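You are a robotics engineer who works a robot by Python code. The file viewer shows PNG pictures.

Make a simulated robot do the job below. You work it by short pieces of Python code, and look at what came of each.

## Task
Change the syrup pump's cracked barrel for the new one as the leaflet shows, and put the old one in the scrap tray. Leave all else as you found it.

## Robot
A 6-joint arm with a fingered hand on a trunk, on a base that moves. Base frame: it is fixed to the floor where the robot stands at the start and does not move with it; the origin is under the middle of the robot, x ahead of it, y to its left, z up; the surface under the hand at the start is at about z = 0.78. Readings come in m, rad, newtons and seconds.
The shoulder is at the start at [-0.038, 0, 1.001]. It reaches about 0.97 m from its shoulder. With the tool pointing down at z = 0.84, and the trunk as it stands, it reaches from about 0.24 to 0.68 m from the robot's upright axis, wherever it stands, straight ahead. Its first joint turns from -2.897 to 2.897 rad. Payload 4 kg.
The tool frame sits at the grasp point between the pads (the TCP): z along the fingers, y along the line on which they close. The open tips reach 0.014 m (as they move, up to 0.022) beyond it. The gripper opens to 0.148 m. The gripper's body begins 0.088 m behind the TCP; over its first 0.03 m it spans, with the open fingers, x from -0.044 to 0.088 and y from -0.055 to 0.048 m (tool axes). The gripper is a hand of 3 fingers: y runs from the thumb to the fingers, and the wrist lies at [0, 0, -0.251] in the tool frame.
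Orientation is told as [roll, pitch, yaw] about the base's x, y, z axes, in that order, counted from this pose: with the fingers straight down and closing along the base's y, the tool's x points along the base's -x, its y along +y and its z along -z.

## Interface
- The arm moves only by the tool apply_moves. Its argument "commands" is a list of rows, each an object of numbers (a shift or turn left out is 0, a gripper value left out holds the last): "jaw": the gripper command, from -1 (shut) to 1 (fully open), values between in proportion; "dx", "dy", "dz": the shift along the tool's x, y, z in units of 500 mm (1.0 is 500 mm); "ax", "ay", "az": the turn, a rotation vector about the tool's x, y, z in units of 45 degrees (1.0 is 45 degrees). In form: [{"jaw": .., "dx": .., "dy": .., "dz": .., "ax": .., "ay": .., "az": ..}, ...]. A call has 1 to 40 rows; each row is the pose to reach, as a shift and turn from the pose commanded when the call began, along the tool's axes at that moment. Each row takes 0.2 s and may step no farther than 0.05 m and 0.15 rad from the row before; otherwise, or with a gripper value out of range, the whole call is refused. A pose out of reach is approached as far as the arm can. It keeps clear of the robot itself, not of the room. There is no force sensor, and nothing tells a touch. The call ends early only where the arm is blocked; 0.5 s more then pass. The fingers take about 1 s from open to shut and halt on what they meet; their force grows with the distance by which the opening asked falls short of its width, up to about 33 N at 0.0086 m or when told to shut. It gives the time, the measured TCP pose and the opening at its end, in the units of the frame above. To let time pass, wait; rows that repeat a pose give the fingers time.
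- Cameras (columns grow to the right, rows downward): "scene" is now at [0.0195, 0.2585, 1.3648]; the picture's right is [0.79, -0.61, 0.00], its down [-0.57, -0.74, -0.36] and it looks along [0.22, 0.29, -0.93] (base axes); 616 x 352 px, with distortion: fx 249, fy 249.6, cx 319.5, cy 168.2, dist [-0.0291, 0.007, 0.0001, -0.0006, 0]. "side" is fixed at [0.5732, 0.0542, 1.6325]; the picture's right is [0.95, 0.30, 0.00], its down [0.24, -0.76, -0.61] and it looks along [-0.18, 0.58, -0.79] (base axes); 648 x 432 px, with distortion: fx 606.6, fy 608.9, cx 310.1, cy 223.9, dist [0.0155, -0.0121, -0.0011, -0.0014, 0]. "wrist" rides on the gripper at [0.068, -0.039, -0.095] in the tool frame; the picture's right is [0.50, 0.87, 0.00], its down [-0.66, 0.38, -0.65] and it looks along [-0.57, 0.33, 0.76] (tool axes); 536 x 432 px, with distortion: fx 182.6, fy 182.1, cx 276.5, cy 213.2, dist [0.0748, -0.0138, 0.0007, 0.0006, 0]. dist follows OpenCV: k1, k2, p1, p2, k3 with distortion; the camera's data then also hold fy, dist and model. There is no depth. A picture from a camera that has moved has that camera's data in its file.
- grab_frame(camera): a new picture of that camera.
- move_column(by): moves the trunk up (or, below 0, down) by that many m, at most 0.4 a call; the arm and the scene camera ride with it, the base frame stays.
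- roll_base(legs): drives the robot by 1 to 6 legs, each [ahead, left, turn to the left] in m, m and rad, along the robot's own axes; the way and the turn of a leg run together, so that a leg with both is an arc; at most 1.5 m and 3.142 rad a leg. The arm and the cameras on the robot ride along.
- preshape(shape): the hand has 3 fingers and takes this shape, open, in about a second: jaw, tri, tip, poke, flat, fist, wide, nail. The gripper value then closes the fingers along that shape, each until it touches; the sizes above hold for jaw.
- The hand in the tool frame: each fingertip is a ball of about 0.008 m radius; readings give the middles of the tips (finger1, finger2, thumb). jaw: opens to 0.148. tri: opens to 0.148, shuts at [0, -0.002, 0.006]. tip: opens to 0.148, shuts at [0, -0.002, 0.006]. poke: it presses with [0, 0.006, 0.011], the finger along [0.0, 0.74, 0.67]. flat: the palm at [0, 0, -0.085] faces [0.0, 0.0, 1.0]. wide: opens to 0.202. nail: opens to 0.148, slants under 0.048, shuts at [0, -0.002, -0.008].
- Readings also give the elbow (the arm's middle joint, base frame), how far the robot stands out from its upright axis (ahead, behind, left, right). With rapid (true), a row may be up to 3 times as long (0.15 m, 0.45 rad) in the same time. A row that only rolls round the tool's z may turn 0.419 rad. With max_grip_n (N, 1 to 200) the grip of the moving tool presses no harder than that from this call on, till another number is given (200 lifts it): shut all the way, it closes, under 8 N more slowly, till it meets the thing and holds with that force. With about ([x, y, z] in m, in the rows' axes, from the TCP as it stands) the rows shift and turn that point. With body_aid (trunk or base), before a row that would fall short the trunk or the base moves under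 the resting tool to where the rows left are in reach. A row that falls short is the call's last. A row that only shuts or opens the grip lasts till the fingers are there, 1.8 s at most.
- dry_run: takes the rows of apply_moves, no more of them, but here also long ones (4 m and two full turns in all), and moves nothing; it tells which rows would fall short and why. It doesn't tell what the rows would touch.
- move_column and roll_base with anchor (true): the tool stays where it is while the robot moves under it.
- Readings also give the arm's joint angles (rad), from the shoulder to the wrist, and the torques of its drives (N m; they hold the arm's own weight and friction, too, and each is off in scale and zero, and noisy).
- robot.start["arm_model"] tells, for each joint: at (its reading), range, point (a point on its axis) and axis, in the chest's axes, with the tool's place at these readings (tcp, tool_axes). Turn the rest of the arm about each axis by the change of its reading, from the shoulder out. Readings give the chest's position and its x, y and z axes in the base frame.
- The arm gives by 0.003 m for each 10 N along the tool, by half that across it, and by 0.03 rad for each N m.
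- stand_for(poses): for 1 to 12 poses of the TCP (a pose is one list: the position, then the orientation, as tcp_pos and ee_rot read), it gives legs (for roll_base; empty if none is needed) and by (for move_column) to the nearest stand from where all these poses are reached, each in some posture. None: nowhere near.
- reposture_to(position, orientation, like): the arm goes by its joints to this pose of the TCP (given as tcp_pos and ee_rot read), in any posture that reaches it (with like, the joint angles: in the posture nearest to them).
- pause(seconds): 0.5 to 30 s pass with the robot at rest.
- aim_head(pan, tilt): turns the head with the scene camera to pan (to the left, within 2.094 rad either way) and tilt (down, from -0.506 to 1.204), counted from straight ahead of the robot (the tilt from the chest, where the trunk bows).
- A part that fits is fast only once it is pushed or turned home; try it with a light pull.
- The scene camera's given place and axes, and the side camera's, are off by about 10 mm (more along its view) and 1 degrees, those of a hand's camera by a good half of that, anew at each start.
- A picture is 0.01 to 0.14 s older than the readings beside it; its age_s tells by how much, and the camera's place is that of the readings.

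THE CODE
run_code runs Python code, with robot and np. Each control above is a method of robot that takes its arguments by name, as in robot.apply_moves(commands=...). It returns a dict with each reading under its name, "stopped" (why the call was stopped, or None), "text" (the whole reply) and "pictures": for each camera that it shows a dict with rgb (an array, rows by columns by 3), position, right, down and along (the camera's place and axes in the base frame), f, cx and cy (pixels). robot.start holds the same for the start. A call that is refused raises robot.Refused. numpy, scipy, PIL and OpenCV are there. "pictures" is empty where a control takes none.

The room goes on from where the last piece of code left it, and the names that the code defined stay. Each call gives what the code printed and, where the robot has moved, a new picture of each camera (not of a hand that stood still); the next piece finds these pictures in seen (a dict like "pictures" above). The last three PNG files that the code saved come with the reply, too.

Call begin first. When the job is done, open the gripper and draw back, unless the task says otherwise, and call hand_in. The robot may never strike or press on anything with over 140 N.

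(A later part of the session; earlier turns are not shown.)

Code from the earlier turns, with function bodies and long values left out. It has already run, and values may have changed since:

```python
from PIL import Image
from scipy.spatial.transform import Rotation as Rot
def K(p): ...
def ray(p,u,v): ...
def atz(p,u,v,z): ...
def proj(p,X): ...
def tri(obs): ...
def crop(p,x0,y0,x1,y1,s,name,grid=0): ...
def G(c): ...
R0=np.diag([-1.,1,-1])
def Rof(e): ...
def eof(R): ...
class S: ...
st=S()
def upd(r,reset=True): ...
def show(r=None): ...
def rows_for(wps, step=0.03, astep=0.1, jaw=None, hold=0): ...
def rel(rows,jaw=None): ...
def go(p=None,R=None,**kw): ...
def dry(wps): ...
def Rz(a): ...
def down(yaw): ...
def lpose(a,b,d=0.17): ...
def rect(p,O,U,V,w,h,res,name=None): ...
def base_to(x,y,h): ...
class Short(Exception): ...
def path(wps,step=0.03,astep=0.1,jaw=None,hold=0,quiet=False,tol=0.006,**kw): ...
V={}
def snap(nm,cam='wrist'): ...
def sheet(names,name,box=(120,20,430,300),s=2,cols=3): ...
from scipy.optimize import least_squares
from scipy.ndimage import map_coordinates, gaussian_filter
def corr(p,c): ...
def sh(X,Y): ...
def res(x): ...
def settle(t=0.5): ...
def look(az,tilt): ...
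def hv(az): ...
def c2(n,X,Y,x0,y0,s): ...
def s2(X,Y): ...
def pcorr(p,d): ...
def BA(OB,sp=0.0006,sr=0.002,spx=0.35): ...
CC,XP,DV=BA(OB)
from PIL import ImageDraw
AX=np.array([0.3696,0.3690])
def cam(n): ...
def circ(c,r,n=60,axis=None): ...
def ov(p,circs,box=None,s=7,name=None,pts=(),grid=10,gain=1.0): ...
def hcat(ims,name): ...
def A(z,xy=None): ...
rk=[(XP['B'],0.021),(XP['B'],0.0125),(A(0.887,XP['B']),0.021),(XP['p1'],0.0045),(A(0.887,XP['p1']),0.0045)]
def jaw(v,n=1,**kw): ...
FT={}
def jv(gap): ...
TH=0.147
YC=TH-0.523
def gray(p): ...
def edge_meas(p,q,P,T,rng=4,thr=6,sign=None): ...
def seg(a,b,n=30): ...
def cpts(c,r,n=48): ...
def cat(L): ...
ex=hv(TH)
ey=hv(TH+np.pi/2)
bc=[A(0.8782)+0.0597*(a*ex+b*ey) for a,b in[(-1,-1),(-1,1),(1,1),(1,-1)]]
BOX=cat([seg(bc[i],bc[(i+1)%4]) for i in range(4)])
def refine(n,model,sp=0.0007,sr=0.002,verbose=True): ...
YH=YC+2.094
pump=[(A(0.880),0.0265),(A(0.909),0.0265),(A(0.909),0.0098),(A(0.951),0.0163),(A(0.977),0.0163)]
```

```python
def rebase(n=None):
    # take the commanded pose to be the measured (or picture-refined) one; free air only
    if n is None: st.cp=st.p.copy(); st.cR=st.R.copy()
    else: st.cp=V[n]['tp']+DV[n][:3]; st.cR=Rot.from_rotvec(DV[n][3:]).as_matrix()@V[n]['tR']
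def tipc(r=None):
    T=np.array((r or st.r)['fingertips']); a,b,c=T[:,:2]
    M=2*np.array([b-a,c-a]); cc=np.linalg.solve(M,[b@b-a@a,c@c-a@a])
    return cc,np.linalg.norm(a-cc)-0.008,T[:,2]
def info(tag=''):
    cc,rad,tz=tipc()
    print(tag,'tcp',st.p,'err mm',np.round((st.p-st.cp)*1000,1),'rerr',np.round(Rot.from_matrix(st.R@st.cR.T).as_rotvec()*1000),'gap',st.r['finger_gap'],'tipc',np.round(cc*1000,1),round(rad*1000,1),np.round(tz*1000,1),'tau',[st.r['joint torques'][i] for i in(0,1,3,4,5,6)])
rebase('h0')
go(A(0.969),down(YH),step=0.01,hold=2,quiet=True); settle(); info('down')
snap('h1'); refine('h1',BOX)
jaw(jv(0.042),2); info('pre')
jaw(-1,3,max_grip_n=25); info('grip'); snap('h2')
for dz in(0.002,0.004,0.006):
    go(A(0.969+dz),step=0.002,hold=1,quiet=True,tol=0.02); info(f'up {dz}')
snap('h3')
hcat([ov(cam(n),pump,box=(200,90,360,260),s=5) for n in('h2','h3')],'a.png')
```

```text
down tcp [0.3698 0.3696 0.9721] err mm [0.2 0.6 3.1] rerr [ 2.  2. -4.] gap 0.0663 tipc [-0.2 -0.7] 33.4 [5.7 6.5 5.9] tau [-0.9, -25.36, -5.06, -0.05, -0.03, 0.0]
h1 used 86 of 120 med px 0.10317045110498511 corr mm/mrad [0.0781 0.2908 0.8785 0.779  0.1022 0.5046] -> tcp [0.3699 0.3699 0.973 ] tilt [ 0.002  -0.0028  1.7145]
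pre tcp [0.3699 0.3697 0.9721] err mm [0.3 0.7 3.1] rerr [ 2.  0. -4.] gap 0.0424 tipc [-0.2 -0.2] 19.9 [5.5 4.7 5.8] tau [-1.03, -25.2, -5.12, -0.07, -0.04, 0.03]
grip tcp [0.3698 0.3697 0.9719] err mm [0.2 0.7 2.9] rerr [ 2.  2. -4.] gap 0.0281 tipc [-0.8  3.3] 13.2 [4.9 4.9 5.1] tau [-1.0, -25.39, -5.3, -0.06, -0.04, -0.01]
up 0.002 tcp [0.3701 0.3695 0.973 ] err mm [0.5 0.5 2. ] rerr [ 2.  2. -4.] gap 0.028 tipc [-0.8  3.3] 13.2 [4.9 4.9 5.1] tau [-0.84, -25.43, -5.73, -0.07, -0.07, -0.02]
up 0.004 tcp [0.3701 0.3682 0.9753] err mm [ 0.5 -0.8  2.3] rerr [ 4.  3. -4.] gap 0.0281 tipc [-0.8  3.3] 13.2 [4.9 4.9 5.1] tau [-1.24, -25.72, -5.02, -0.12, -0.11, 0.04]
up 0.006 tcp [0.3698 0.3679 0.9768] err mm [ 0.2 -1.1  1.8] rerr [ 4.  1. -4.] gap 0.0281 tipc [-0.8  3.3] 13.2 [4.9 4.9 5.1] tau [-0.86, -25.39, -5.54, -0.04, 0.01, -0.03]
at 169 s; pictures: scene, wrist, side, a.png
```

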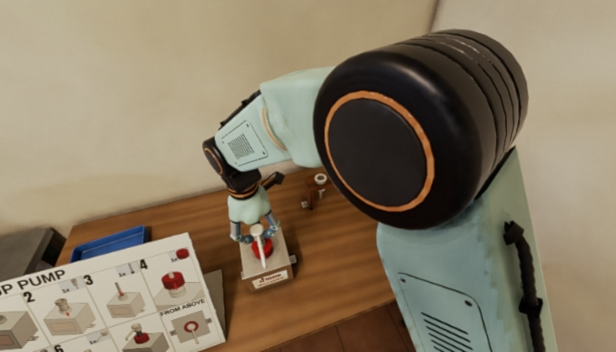

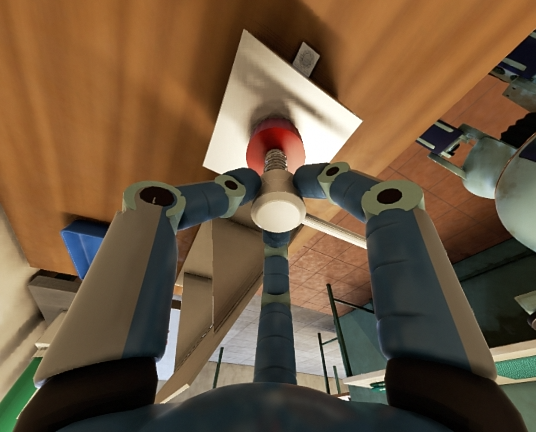

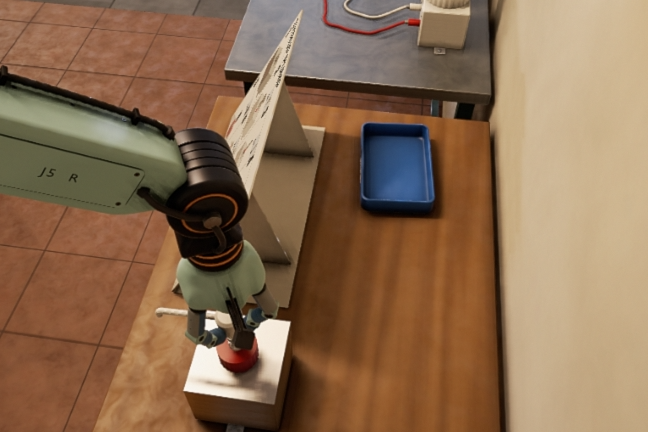

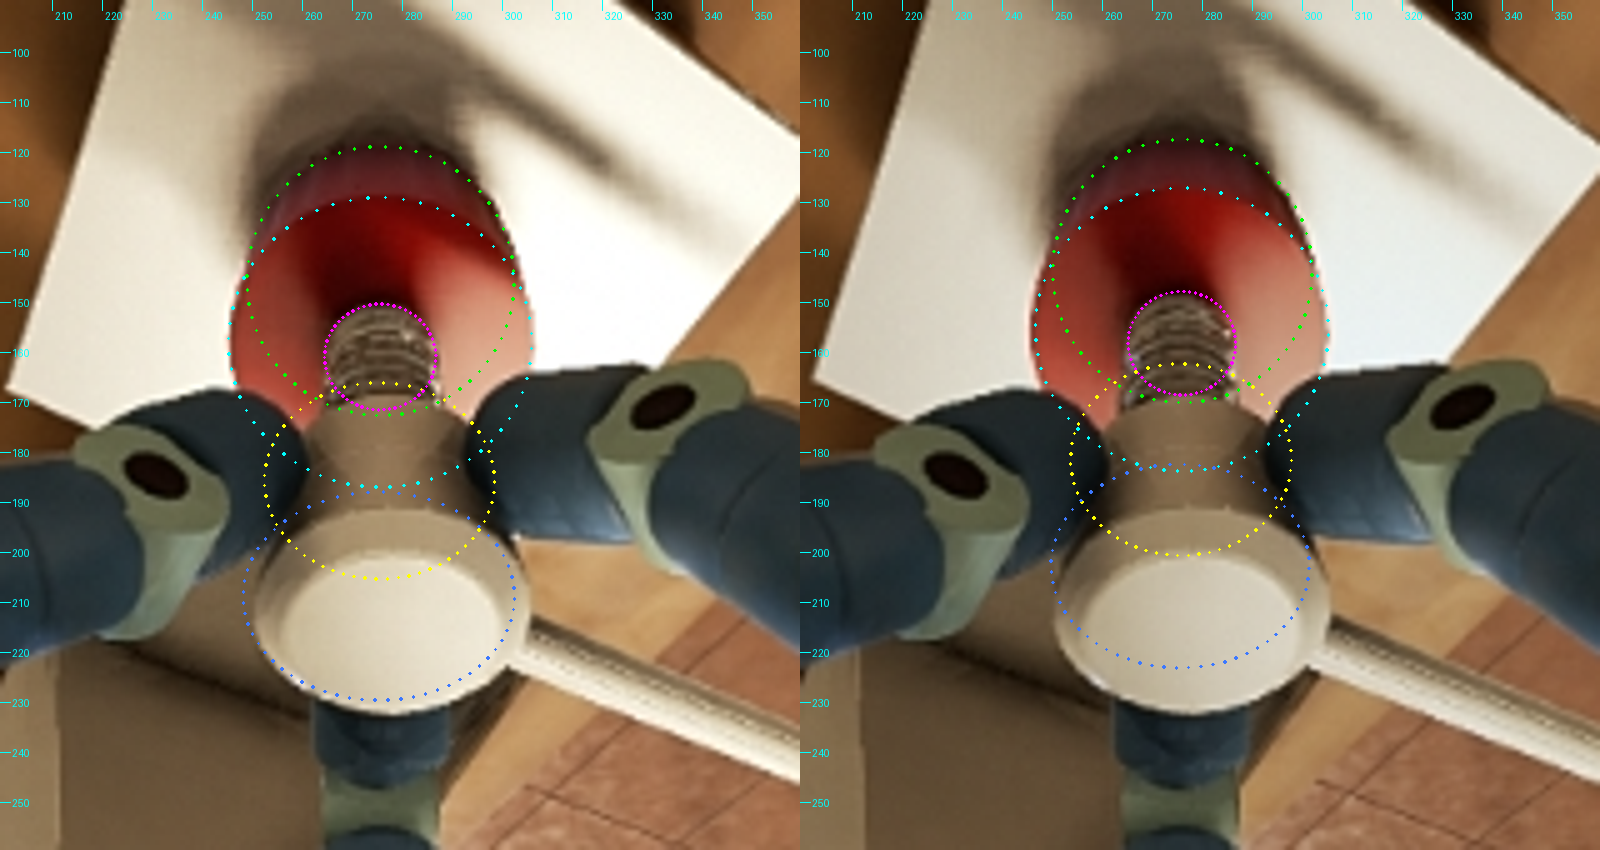

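```python
offH=np.array([-0.0006,0.0025,0])
P=st.cp-st.cR@offH*0.7
for dz in(0.006,0.016):
    go(P+[0,0,dz],step=0.003,hold=1,quiet=True,tol=0.02); info(f'up {dz}'); snap(f'h4_{dz}')
hcat([ov(cam(n),pump[:3],box=(200,90,360,260),s=5) for n in('h4_0.006','h4_0.016')],'a.png')
crop(G('scene'),225,195,305,295,9,'b.png')
```

```text
up 0.006 tcp [0.3713 0.3698 0.9835] err mm [-0.1  1.   2.5] rerr [ 4.  3. -4.] gap 0.028 tipc [-1.4  2.9] 12.8 [5.  4.9 5.1] tau [-1.06, -25.23, -5.74, -0.17, -0.07, 0.02]
up 0.016 tcp [0.3727 0.3697 0.9942] err mm [1.3 0.9 3.2] rerr [ 4.  3. -4.] gap 0.0281 tipc [-1.4  2.9] 12.8 [5.  4.9 5.1] tau [-0.9, -25.42, -5.65, -0.13, -0.1, -0.04]
at 171 s; pictures: scene, wrist, side, a.png, b.png
```

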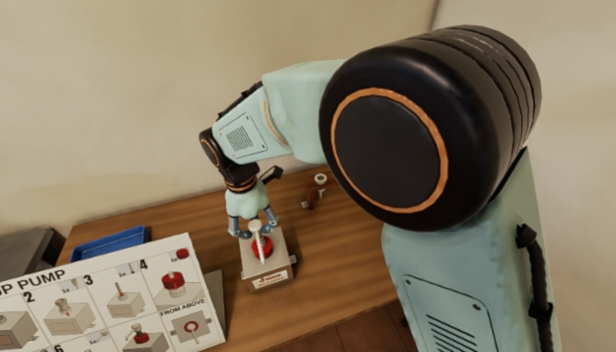

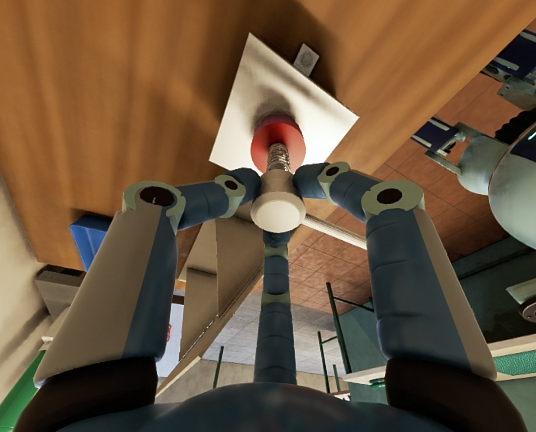

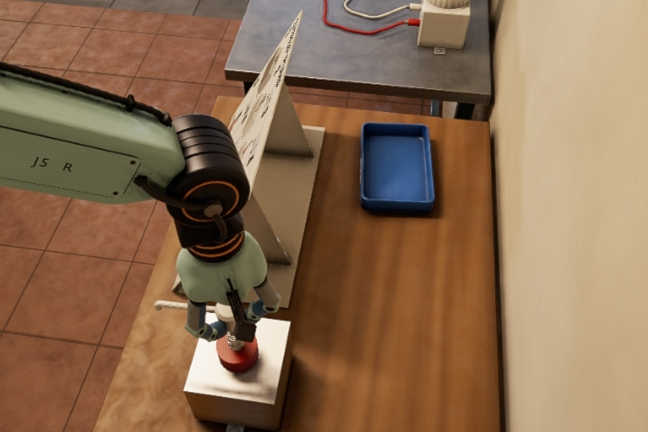

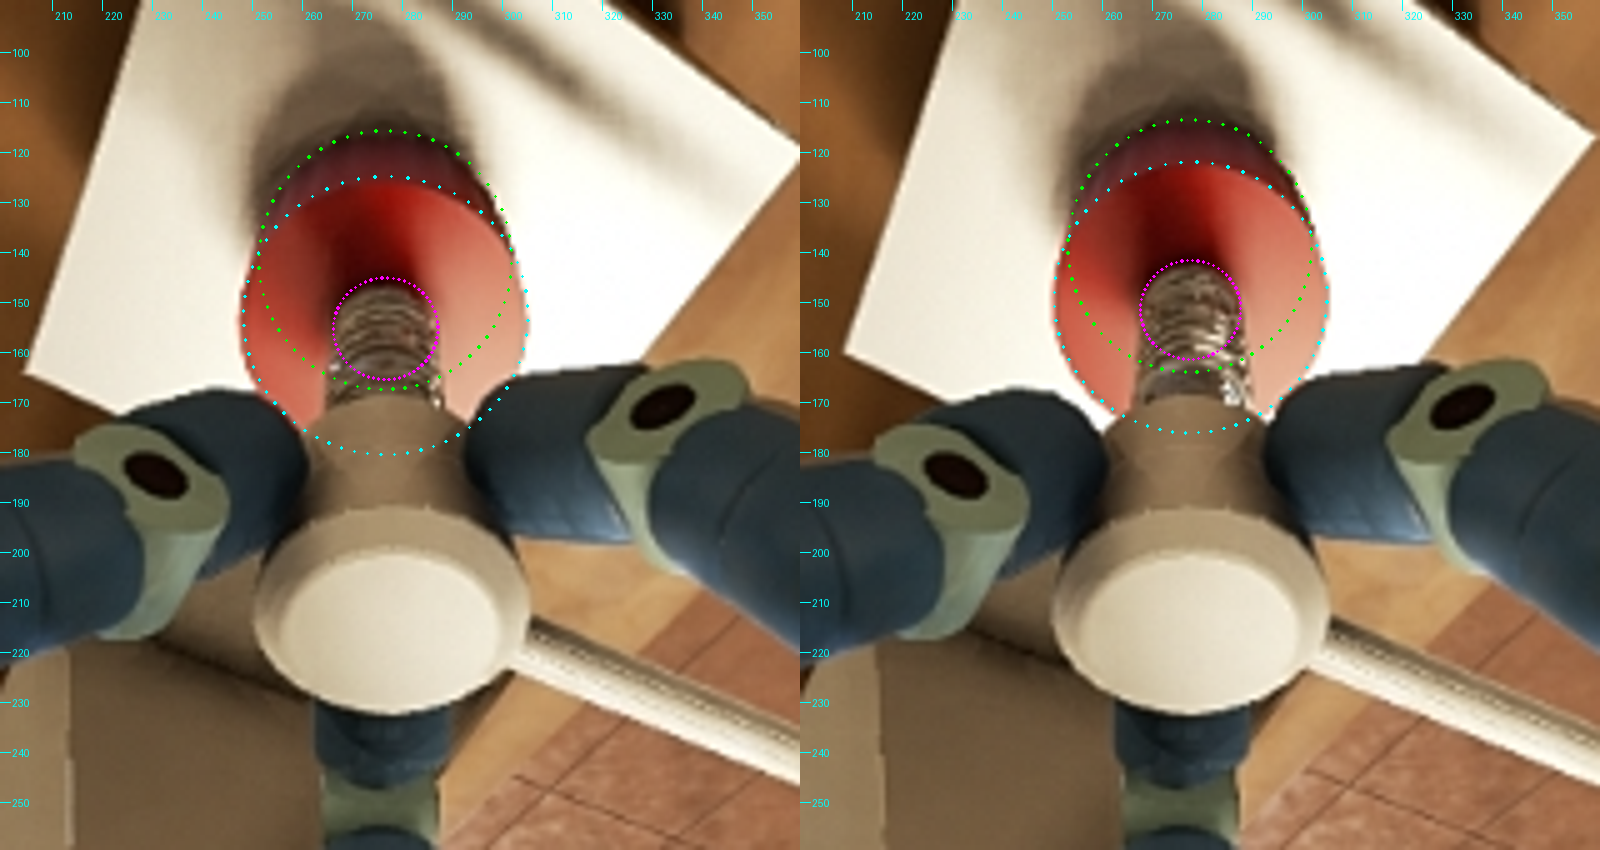

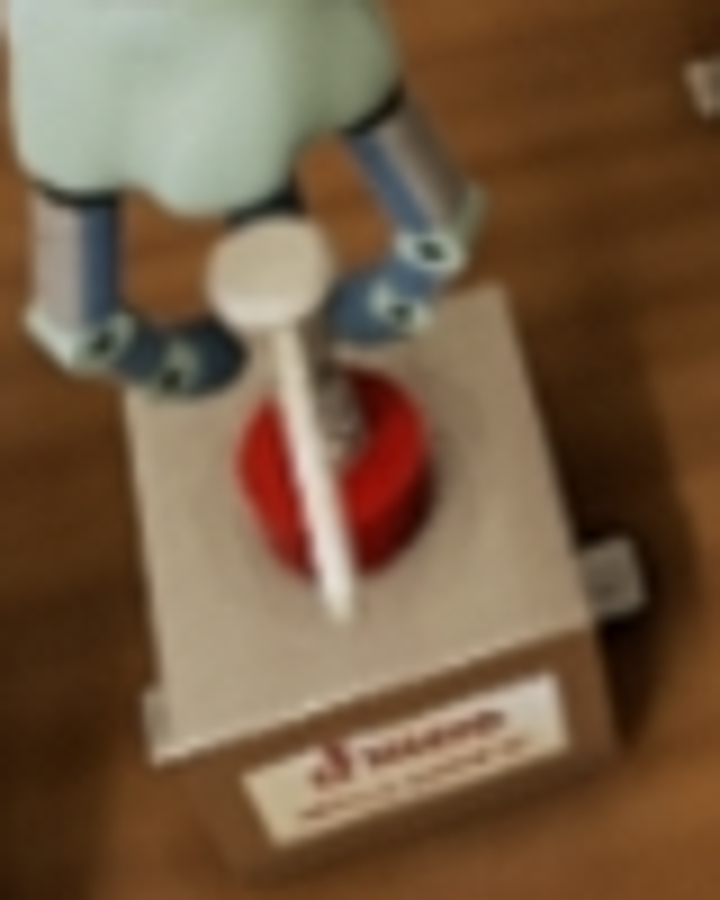

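```python
go(st.cp+[0,0,0.012],step=0.004,hold=1,quiet=True,tol=0.02); info(); snap('h5')
go(st.cp+[0,0,0.015],step=0.004,hold=1,quiet=True,tol=0.02); info(); snap('h6')
hcat([ov(cam(n),[],box=(230,100,330,240),s=8) for n in('h5','h6')],'a.png')
crop(G('side'),150,270,300,390,7,'b.png')
```

```text
tcp [0.3724 0.3686 1.0042] err mm [ 1.  -0.2  1.2] rerr [ 4.  3. -4.] gap 0.0281 tipc [-1.4  2.9] 12.8 [5.  4.9 5.1] tau [-0.66, -24.46, -5.96, -0.04, -0.08, -0.05]
 tcp [0.3719 0.3667 1.0197] err mm [ 0.5 -2.1  1.7] rerr [ 2.  0. -4.] gap 0.028 tipc [-0.3  1.4] 13.1 [5.6 5.2 5.9] tau [-0.9, -24.5, -5.68, -0.05, -0.01, 0.0]
at 174 s; pictures: scene, wrist, side, a.png, b.png
```

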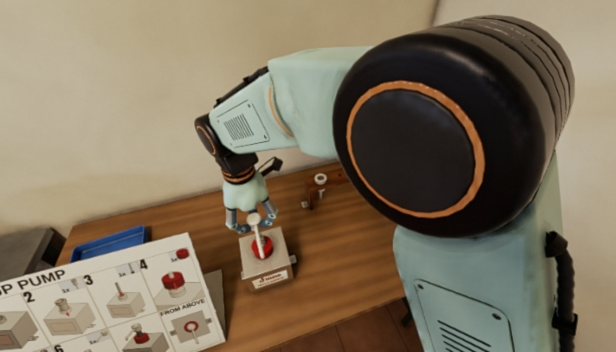

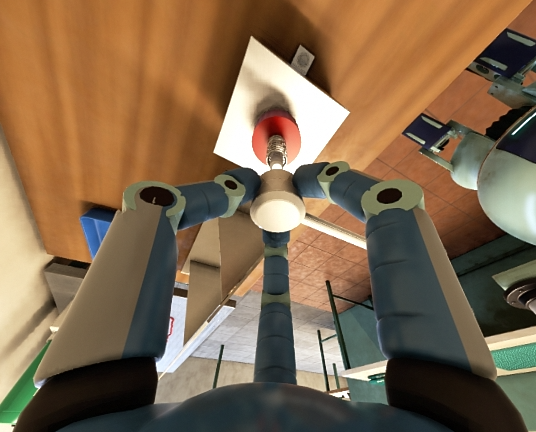

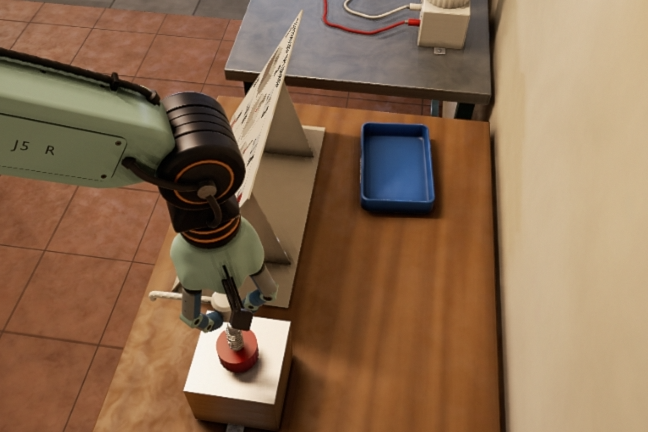

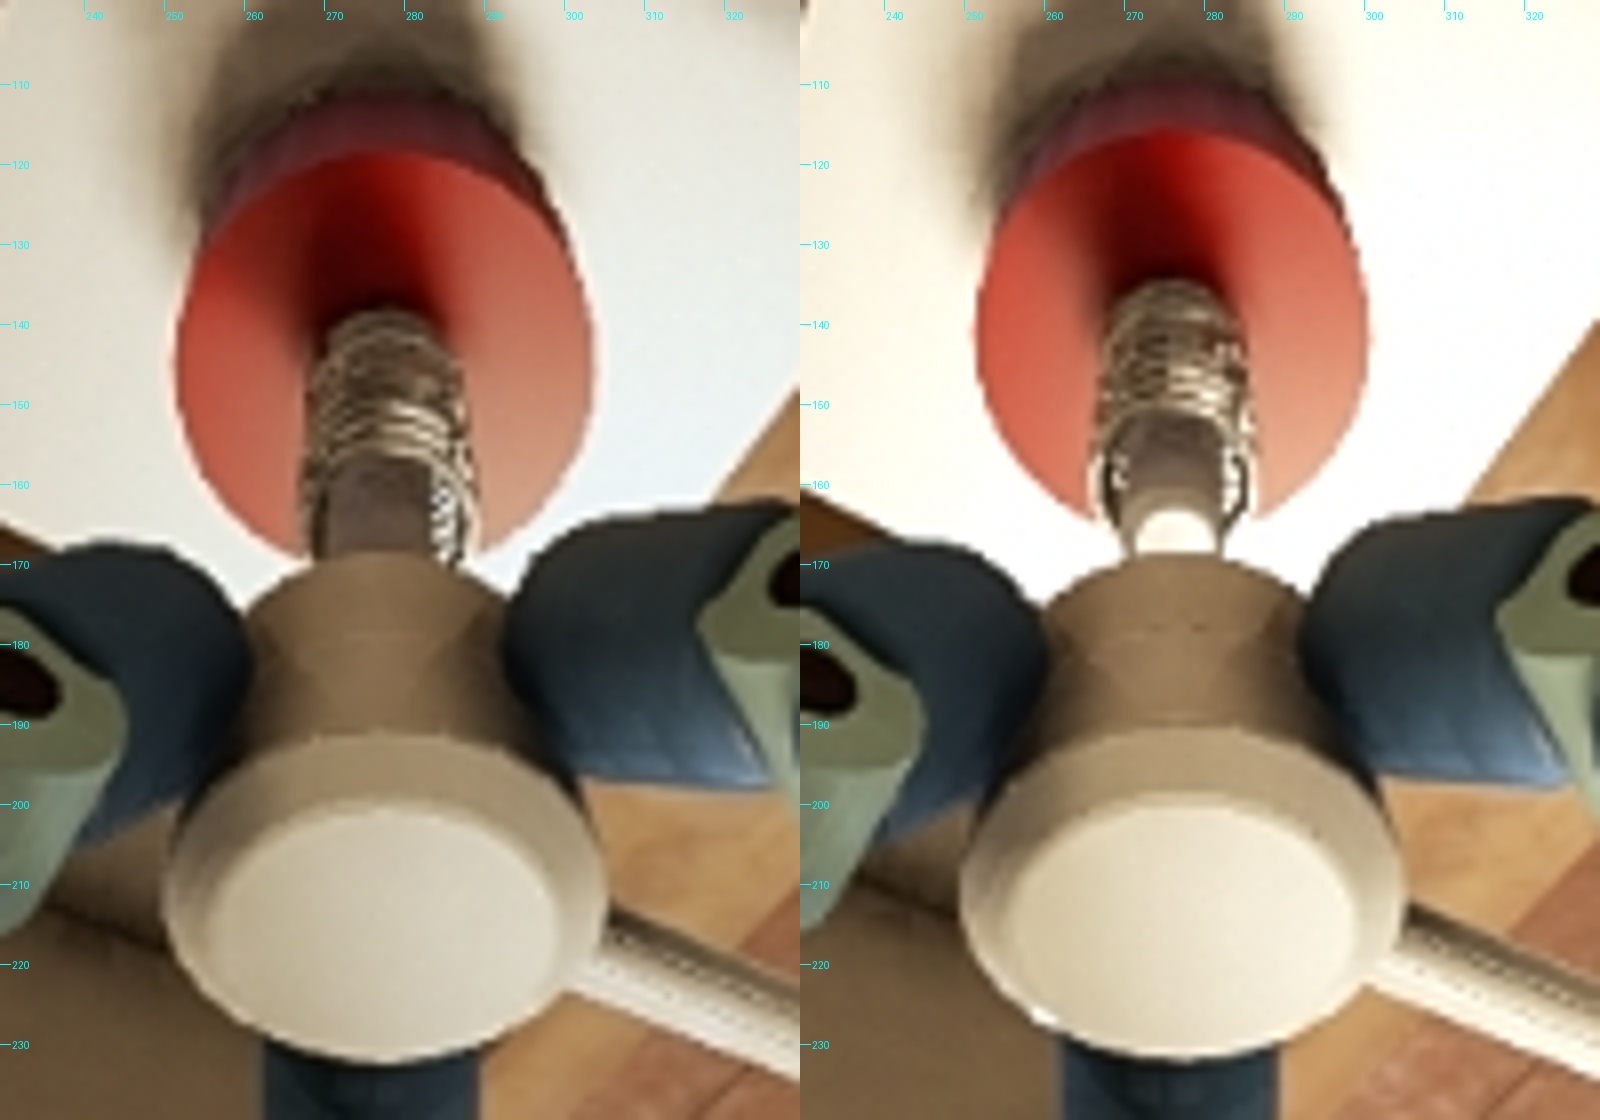

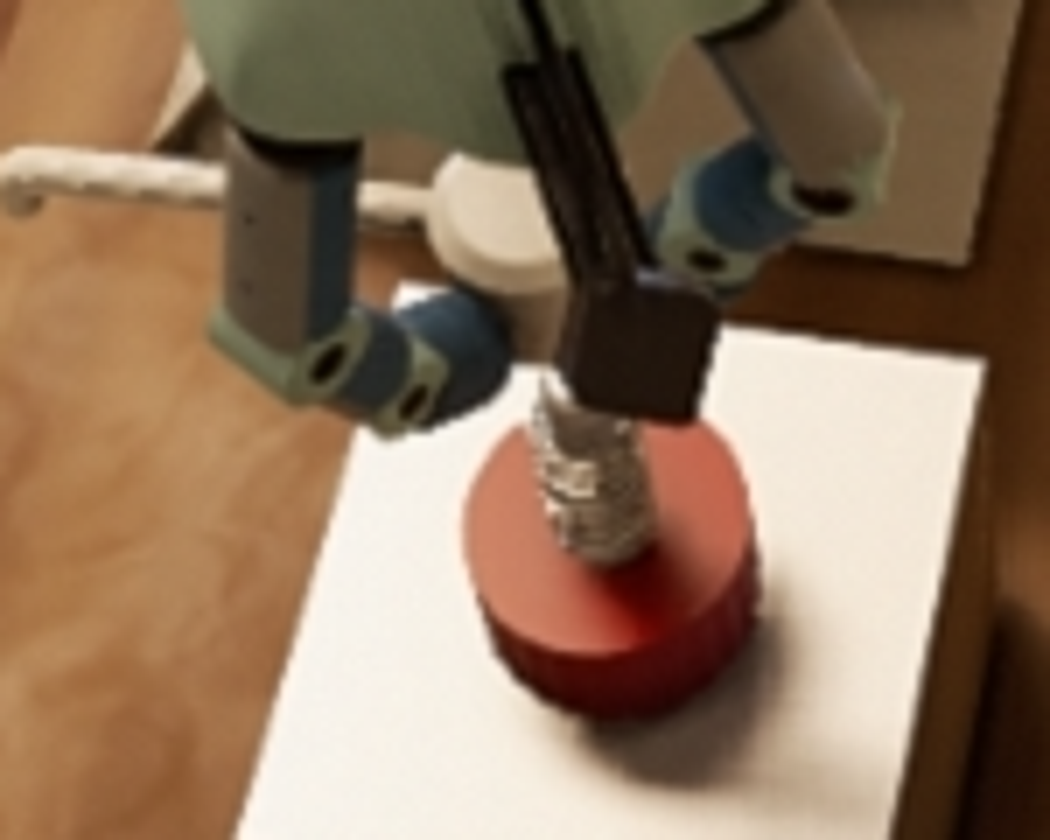

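```python
def toolcam(n):
    # camera of view n expressed in the "hand frame": TCP origin, axes = base axes at yaw 0 (z up)
    p=corr(V[n],CC); Rh=V[n]['tR']@R0.T; q=dict(p)
    q['position']=Rh.T@(p['position']-V[n]['tp'])
    for k in('right','down','along'): q[k]=Rh.T@p[k]
    return q
def fitcirc(n,q,c0,rings,sig=(0.003,0.003,0.002,0.05,0.05),rngs=(4,2.5,1.5,1.2),thr=4,t0=(0,0),free_r=0.0003):
    # rings: (dz, r, a0, a1) arcs in degrees, 0 = toward the camera
    p=V[n]; c0=np.array(c0,float); a0=np.arctan2(*(q['position']-c0)[[1,0]])
    def model(x):
        ax=Rot.from_rotvec([-x[4],x[3],0]).as_matrix(); Ps=[];Ts=[]
        for i,(dz,r,s,e) in enumerate(rings):
            t=a0+np.radians(np.linspace(s,e,max(6,int((e-s)/7)))); r=r+x[5+i]
            Ps.append(c0+x[:3]+np.c_[r*np.cos(t),r*np.sin(t),dz+0*t]@ax.T); Ts.append(np.c_[-np.sin(t),np.cos(t),0*t]@ax.T)
        return np.vstack(Ps),np.vstack(Ts)
    x=np.r_[0,0,0,t0,np.zeros(len(rings))]; x00=x.copy(); sg=np.r_[sig,[free_r]*len(rings)]
    for rng in rngs:
        P,T=model(x); m,nn,ok=edge_meas(p,q,P,T,rng,thr)
        f=lambda x: np.r_[((proj(q,model(x)[0][ok])-m[ok])*nn[ok]).sum(1)/0.5,(x-x00)/sg]
        so=least_squares(f,x,x_scale=1e-3,loss='soft_l1',f_scale=0.7); x=so.x
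    c=c0+x[:3]; ax=Rot.from_rotvec([-x[4],x[3],0]).as_matrix()[:,2]
    print(n,'c',c,'axis',ax,'r',np.array([r[1] for r in rings])+x[5:],'used',ok.sum(),len(ok),'med',round(np.median(abs(so.fun[:ok.sum()]))*0.5,2))
    return c,ax,[(c+ax*r[0],r[1]+x[5+i],60,ax) for i,r in enumerate(rings)]
HEAD=[(0,0.0163,-50,50),(0.026,0.0163,-180,180),(0.029,0.0132,-180,180)]
q=toolcam('h6')
cH,aH,cs=fitcirc('h6',q,[0,0.002,-0.020],HEAD)
ov(q,cs,s=9,name='a.png')
PEG2=XP['p2'].copy(); PEG1=XP['p1'].copy(); ZR=0.887
go(st.cp+[0,0,0.03],quiet=True)
YP=YH-np.pi
path([([0.44,0.27,1.05],down(1.4)),([0.50,0.15,1.03],down(0.0)),([0.58,0.05,1.0],down(YP))],astep=0.12,quiet=True)
go(A(0.955,PEG2)-Rz(YP)@np.r_[cH[:2],0],hold=2,quiet=True); settle(); info(); snap('h7')
ov(cam('h7'),[(PEG2,0.004),(A(ZR,PEG2),0.004),(A(ZR,XP['H']),0.016),(PEG1,0.004)],box=(170,30,390,260),s=6,name='b.png',gain=1.4);
```

```text
h6 c [ 0.0004  0.0024 -0.0178] axis [0.0092 0.0027 1.    ] r [0.0158 0.0165 0.0128] used 106 116 med 0.28
 tcp [0.6075 0.0349 0.9573] err mm [-1.2 -0.7  2.3] rerr [ 7. -7.  1.] gap 0.0281 tipc [-0.7  1.6] 12.7 [5.  5.2 4.8] tau [0.67, -35.23, -5.96, -0.02, -0.02, -0.01]
at 183 s; pictures: scene, wrist, side, a.png, b.png
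```

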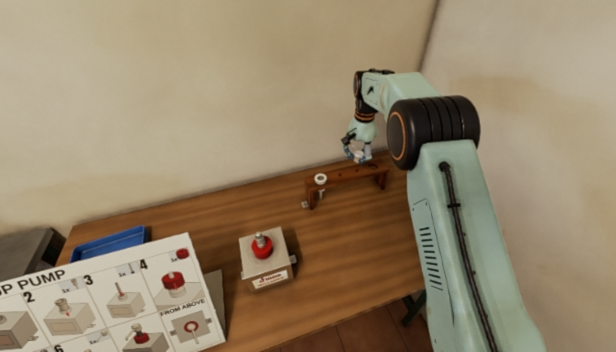

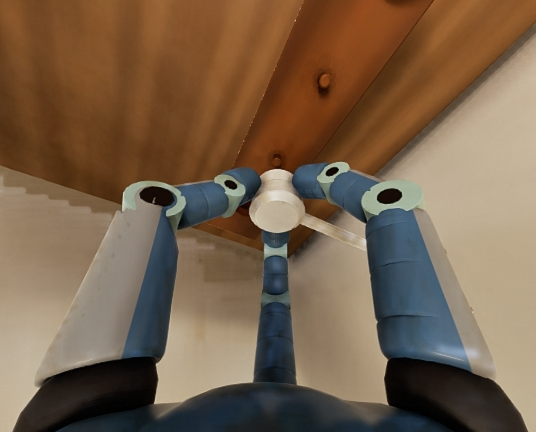

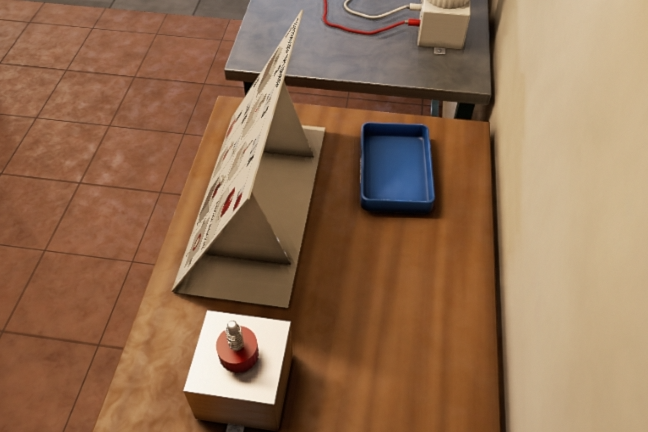

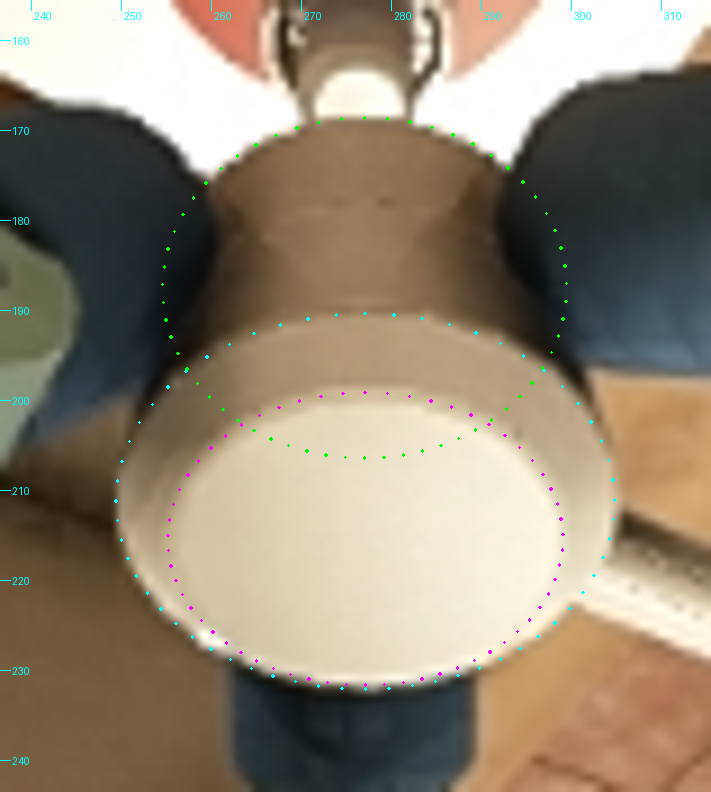

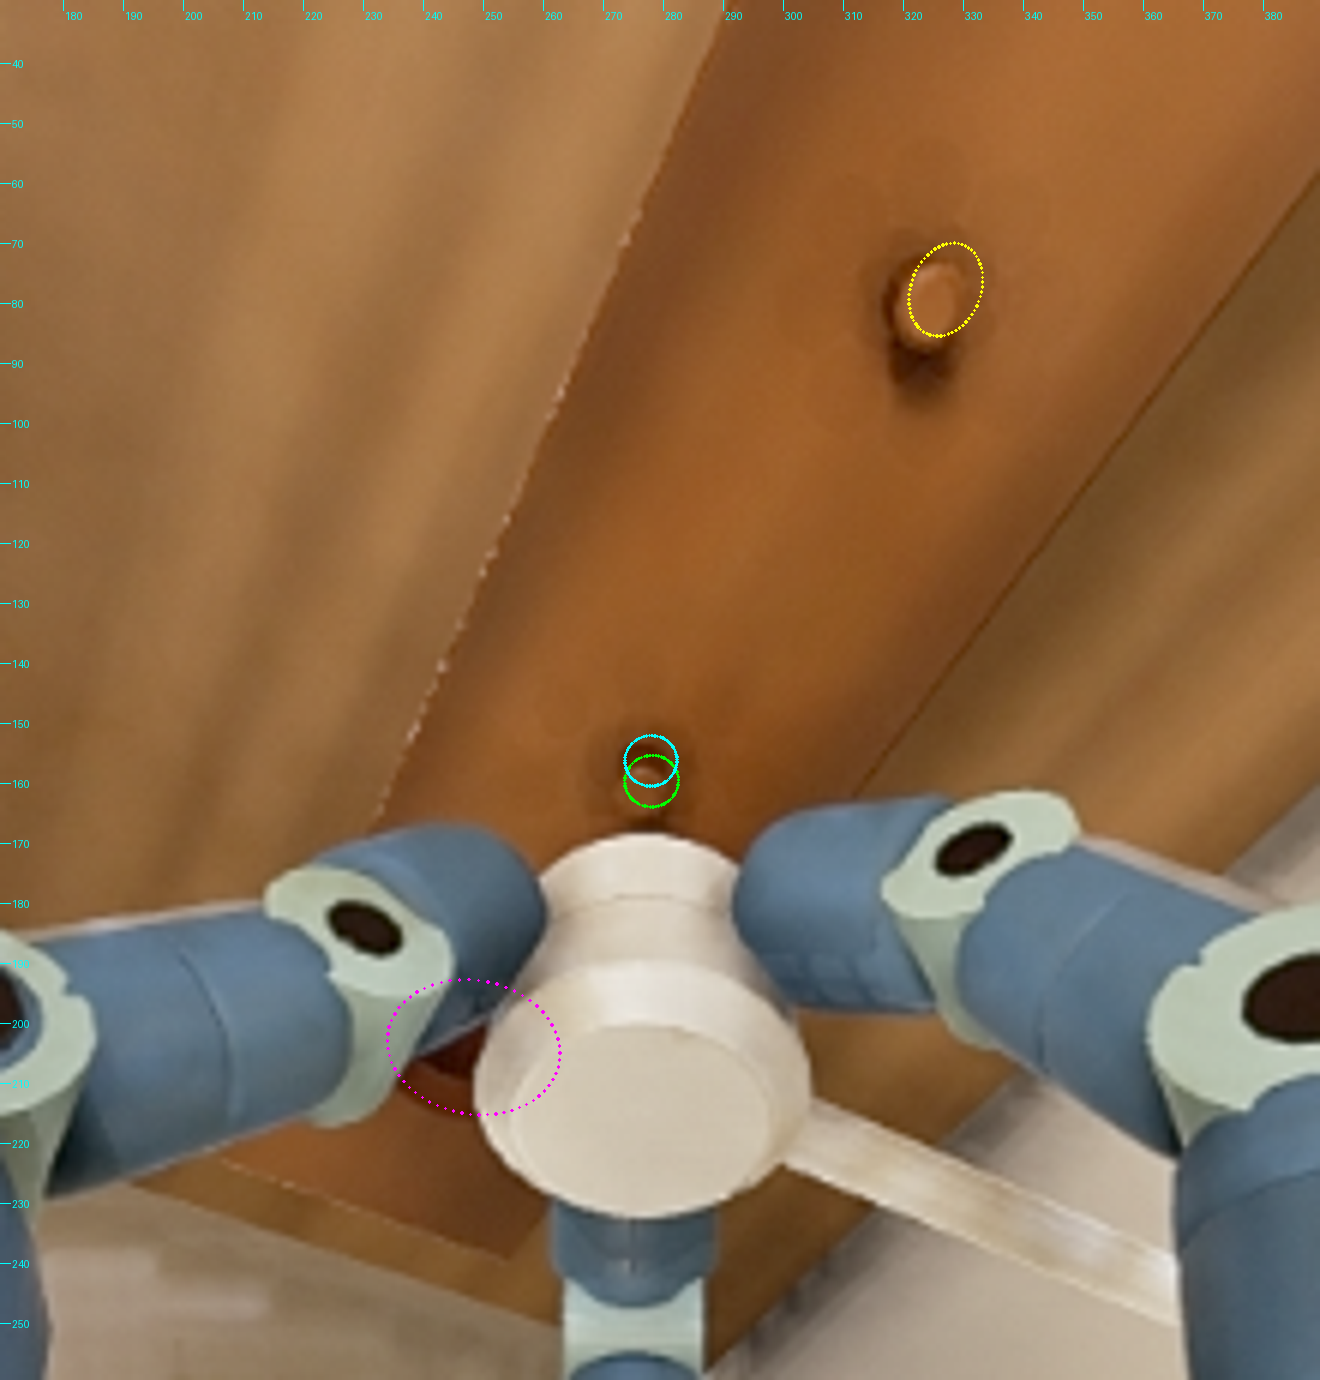

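```python
def nudge(dp=(0,0,0),dr=(0,0,0),hold=2,step=0.01,**kw):
    return go(st.cp+np.array(dp),Rot.from_rotvec(dr).as_matrix()@st.cR,hold=hold,quiet=True,step=step,tol=0.02,**kw)
def servo(P,R,tol=0.0007,rtol=0.004,n=4,zfree=False,gain=0.85):
    P=np.array(P,float)
    for i in range(n):
        e=P-st.p; er=Rot.from_matrix(R@st.R.T).as_rotvec()
        if zfree: e[2]=0
        if np.linalg.norm(e[:2])<tol and abs(e[2])<tol*1.3 and np.linalg.norm(er[:2])<rtol and abs(er[2])<0.02: break
        nudge(e*gain,er*gain*(np.linalg.norm(er)>rtol*0.7))
    print(' servo',i,'off mm',np.round((st.p-P)*1000,1),'mrad',np.round(Rot.from_matrix(st.R@R.T).as_rotvec()*1000))
    st.cp=st.p*0.5+P*0.5 if not zfree else np.r_[(st.p*0.5+P*0.5)[:2],st.p[2]]
    st.cR=R@Rot.from_rotvec(0.5*Rot.from_matrix(R.T@st.R).as_rotvec()).as_matrix()
def descend(xy,z1,R,dz=0.003,kxy=0.5,stop=0.0035,verbose=True):
    # go down in small steps, steering xy from the readings; stop when z lags (contact)
    lag0=None; z=st.p[2]; zc0=st.cp[2]; z0=st.p[2]
    while True:
        rem=st.p[2]-z1
        if rem<0.0004: return True
        e=np.array(xy[:2])-st.p[:2]; e*=kxy*(np.linalg.norm(e)>0.0005)
        nudge([e[0],e[1],-min(dz,max(rem,0.001))],hold=1)
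        lag=(zc0-st.cp[2])-(z0-st.p[2])
        if verbose: print('  z',round(st.p[2],4),'xy off',np.round((st.p[:2]-xy[:2])*1000,1),'lag',round(lag*1000,1),'tipz',np.round(tipc()[2]*1000,1),'tau',[st.r['joint torques'][i] for i in(1,3,4,5)])
        if lag>stop: print('  contact'); return False
q=toolcam('h7'); cH,aH,cs=fitcirc('h7',q,cH,HEAD)
pg=atz(cam('h7'),277,160.8,PEG2[2]); print(pg,PEG2)
tg=(pg*0.6+PEG2*0.4)-Rz(YP)@np.r_[cH[:2],0]
nudge([0,0,-0.033]); servo(A(0.922,tg),down(YP))
descend(tg,ZR-cH[2]-0.001,down(YP),stop=0.0025)
snap('h8'); crop(V['h8'],170,90,390,280,6,'a.png')
```

```text
h7 c [ 0.0008  0.0021 -0.0153] axis [-0.0021  0.0012  1.    ] r [0.0155 0.0164 0.0129] used 99 116 med 0.23
[0.6109 0.0342 0.8942] [0.6112 0.0355 0.8942]
 servo 3 off mm [-2.3  2.  -0.1] mrad [-1.  5. -6.]
  z 0.9196 xy off [-0.9  0.9] lag 0.7 tipz [5.  5.2 4.8] tau [-35.64, -6.09, -0.04, -0.06]
  z 0.9148 xy off [1.2 0.8] lag -1.1 tipz [5.  5.2 4.8] tau [-36.49, -5.99, -0.02, -0.02]
  z 0.9124 xy off [-0.6 -0.5] lag -0.5 tipz [5.8 5.2 4.8] tau [-35.69, -5.72, -0.09, -0.07]
  z 0.9109 xy off [-1.9  0.3] lag 1.0 tipz [5.8 5.2 4.8] tau [-35.77, -5.74, -0.04, -0.06]
  z 0.9058 xy off [0.2 0.7] lag -1.1 tipz [5.8 5.2 4.8] tau [-36.88, -5.51, 0.0, -0.08]
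  z 0.9051 xy off [ 1.2 -0.4] lag 1.2 tipz [5.8 5.2 4.8] tau [-33.31, -5.36, -0.12, -0.04]
  z 0.9046 xy off [ 1.2 -0.4] lag 3.7 tipz [4.1 4.3 4.8] tau [-28.47, -3.68, -0.03, 0.09]
  contact
at 192 s; pictures: scene, wrist, side, a.png
```

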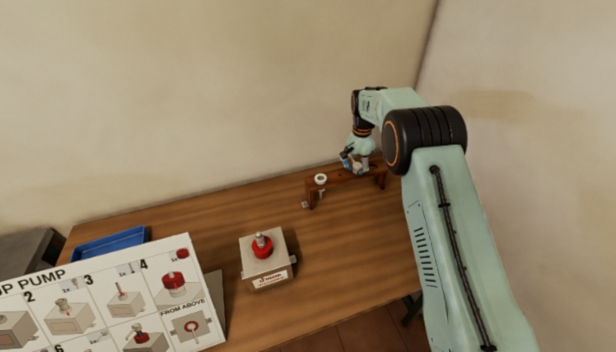

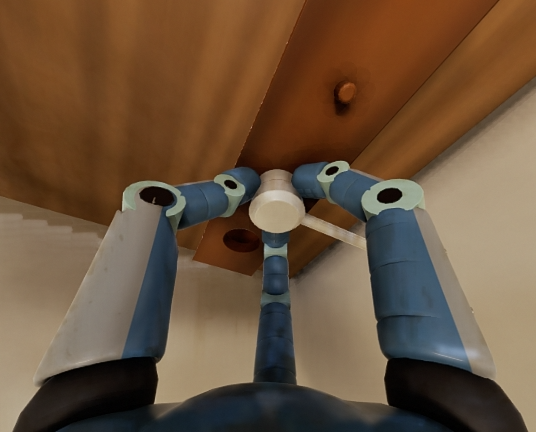

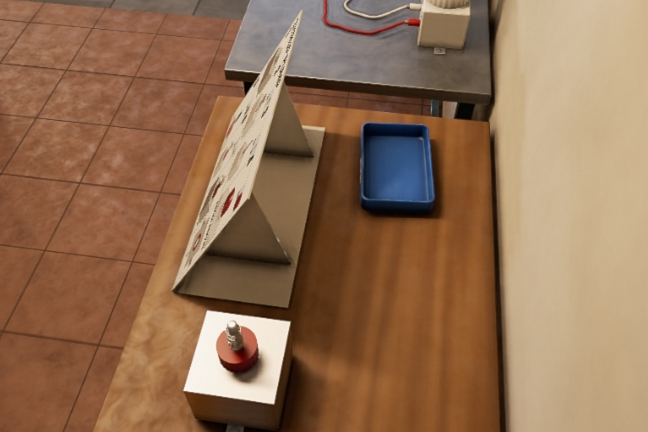

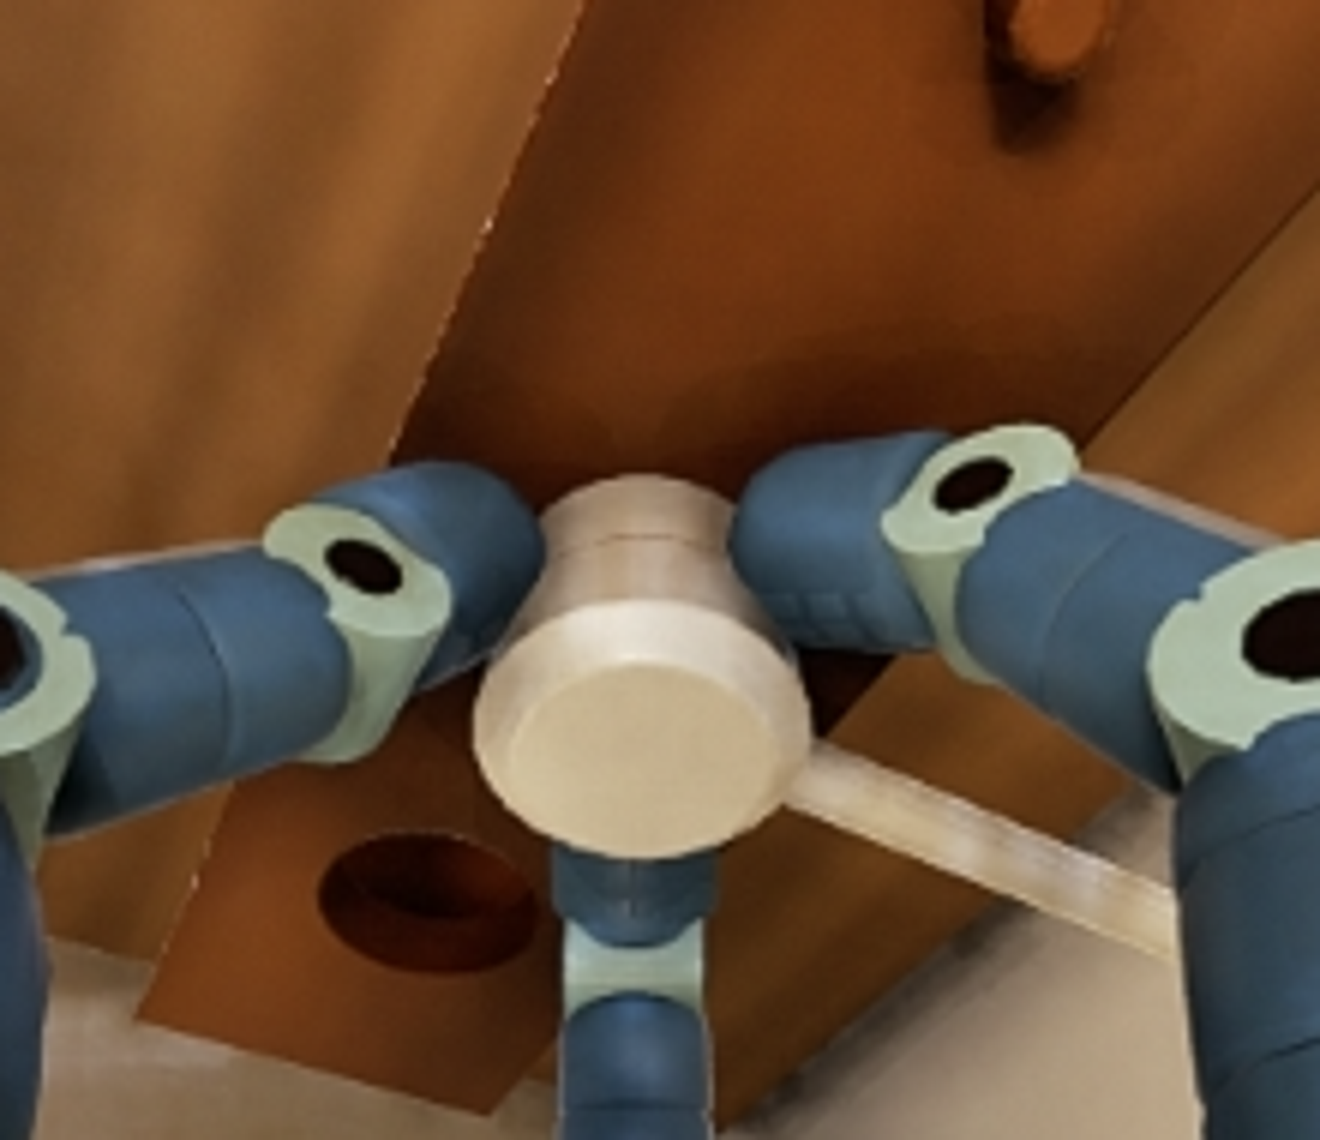

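```python
nudge([0,0,0.0025]); info('eased')
jaw(jv(0.040),2); jaw(jv(0.055),2); info('open')
nudge([0,0,0.05],step=0.015); snap('h9')
cc,ax,cs=fitcirc('h9',cam('h9'),A(ZR,PEG2),HEAD,sig=(0.003,0.003,0.001,0.05,0.05)); HEADP=cc
ov(cam('h9'),cs,box=(200,90,380,240),s=6,name='a.png')
jaw(jv(0.06))
go([0.55,0.1,1.03],quiet=True)
go([0.42,0.30,1.03],down(YC),quiet=True,astep=0.14)
go(A(1.01),hold=2,quiet=True); servo(A(1.0),down(YC)); snap('s0'); refine('s0',BOX)
ov(cam('s0'),[(A(0.909),0.0265),(A(0.909),0.0098),(A(0.951),0.0098),(A(0.963),0.006)],box=(230,100,330,220),s=10,name='b.png');
```

```text
eased tcp [0.61   0.0348 0.9049] err mm [0.7 0.6 1.5] rerr [-0.  2. -1.] gap 0.0283 tipc [-0.9  1.6] 12.7 [5.6 4.3 4.8] tau [0.49, -32.77, -4.67, 0.01, -0.01, 0.01]
open tcp [0.6091 0.035  0.9018] err mm [-0.2  0.8 -1.6] rerr [-0.  2. -1.] gap 0.056 tipc [-0.  -0.5] 27.6 [6.3 6.2 5.6] tau [0.58, -35.75, -5.74, -0.04, -0.02, 0.0]
h9 c [0.6102 0.0351 0.8868] axis [ 0.0067 -0.0107  0.9999] r [0.0157 0.0169 0.0127] used 94 116 med 0.17
 servo 3 off mm [-0.5 -0.1 -1.1] mrad [-5. -4.  4.]
s0 used 104 of 120 med px 0.09317656890911188 corr mm/mrad [-0.1393  0.9347 -0.6095  0.4838  0.0429 -0.0142] -> tcp [0.369  0.3698 0.9983] tilt [-0.0026 -0.0058 -0.372 ]
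at 204 s; pictures: scene, wrist, side, a.png, b.png
```

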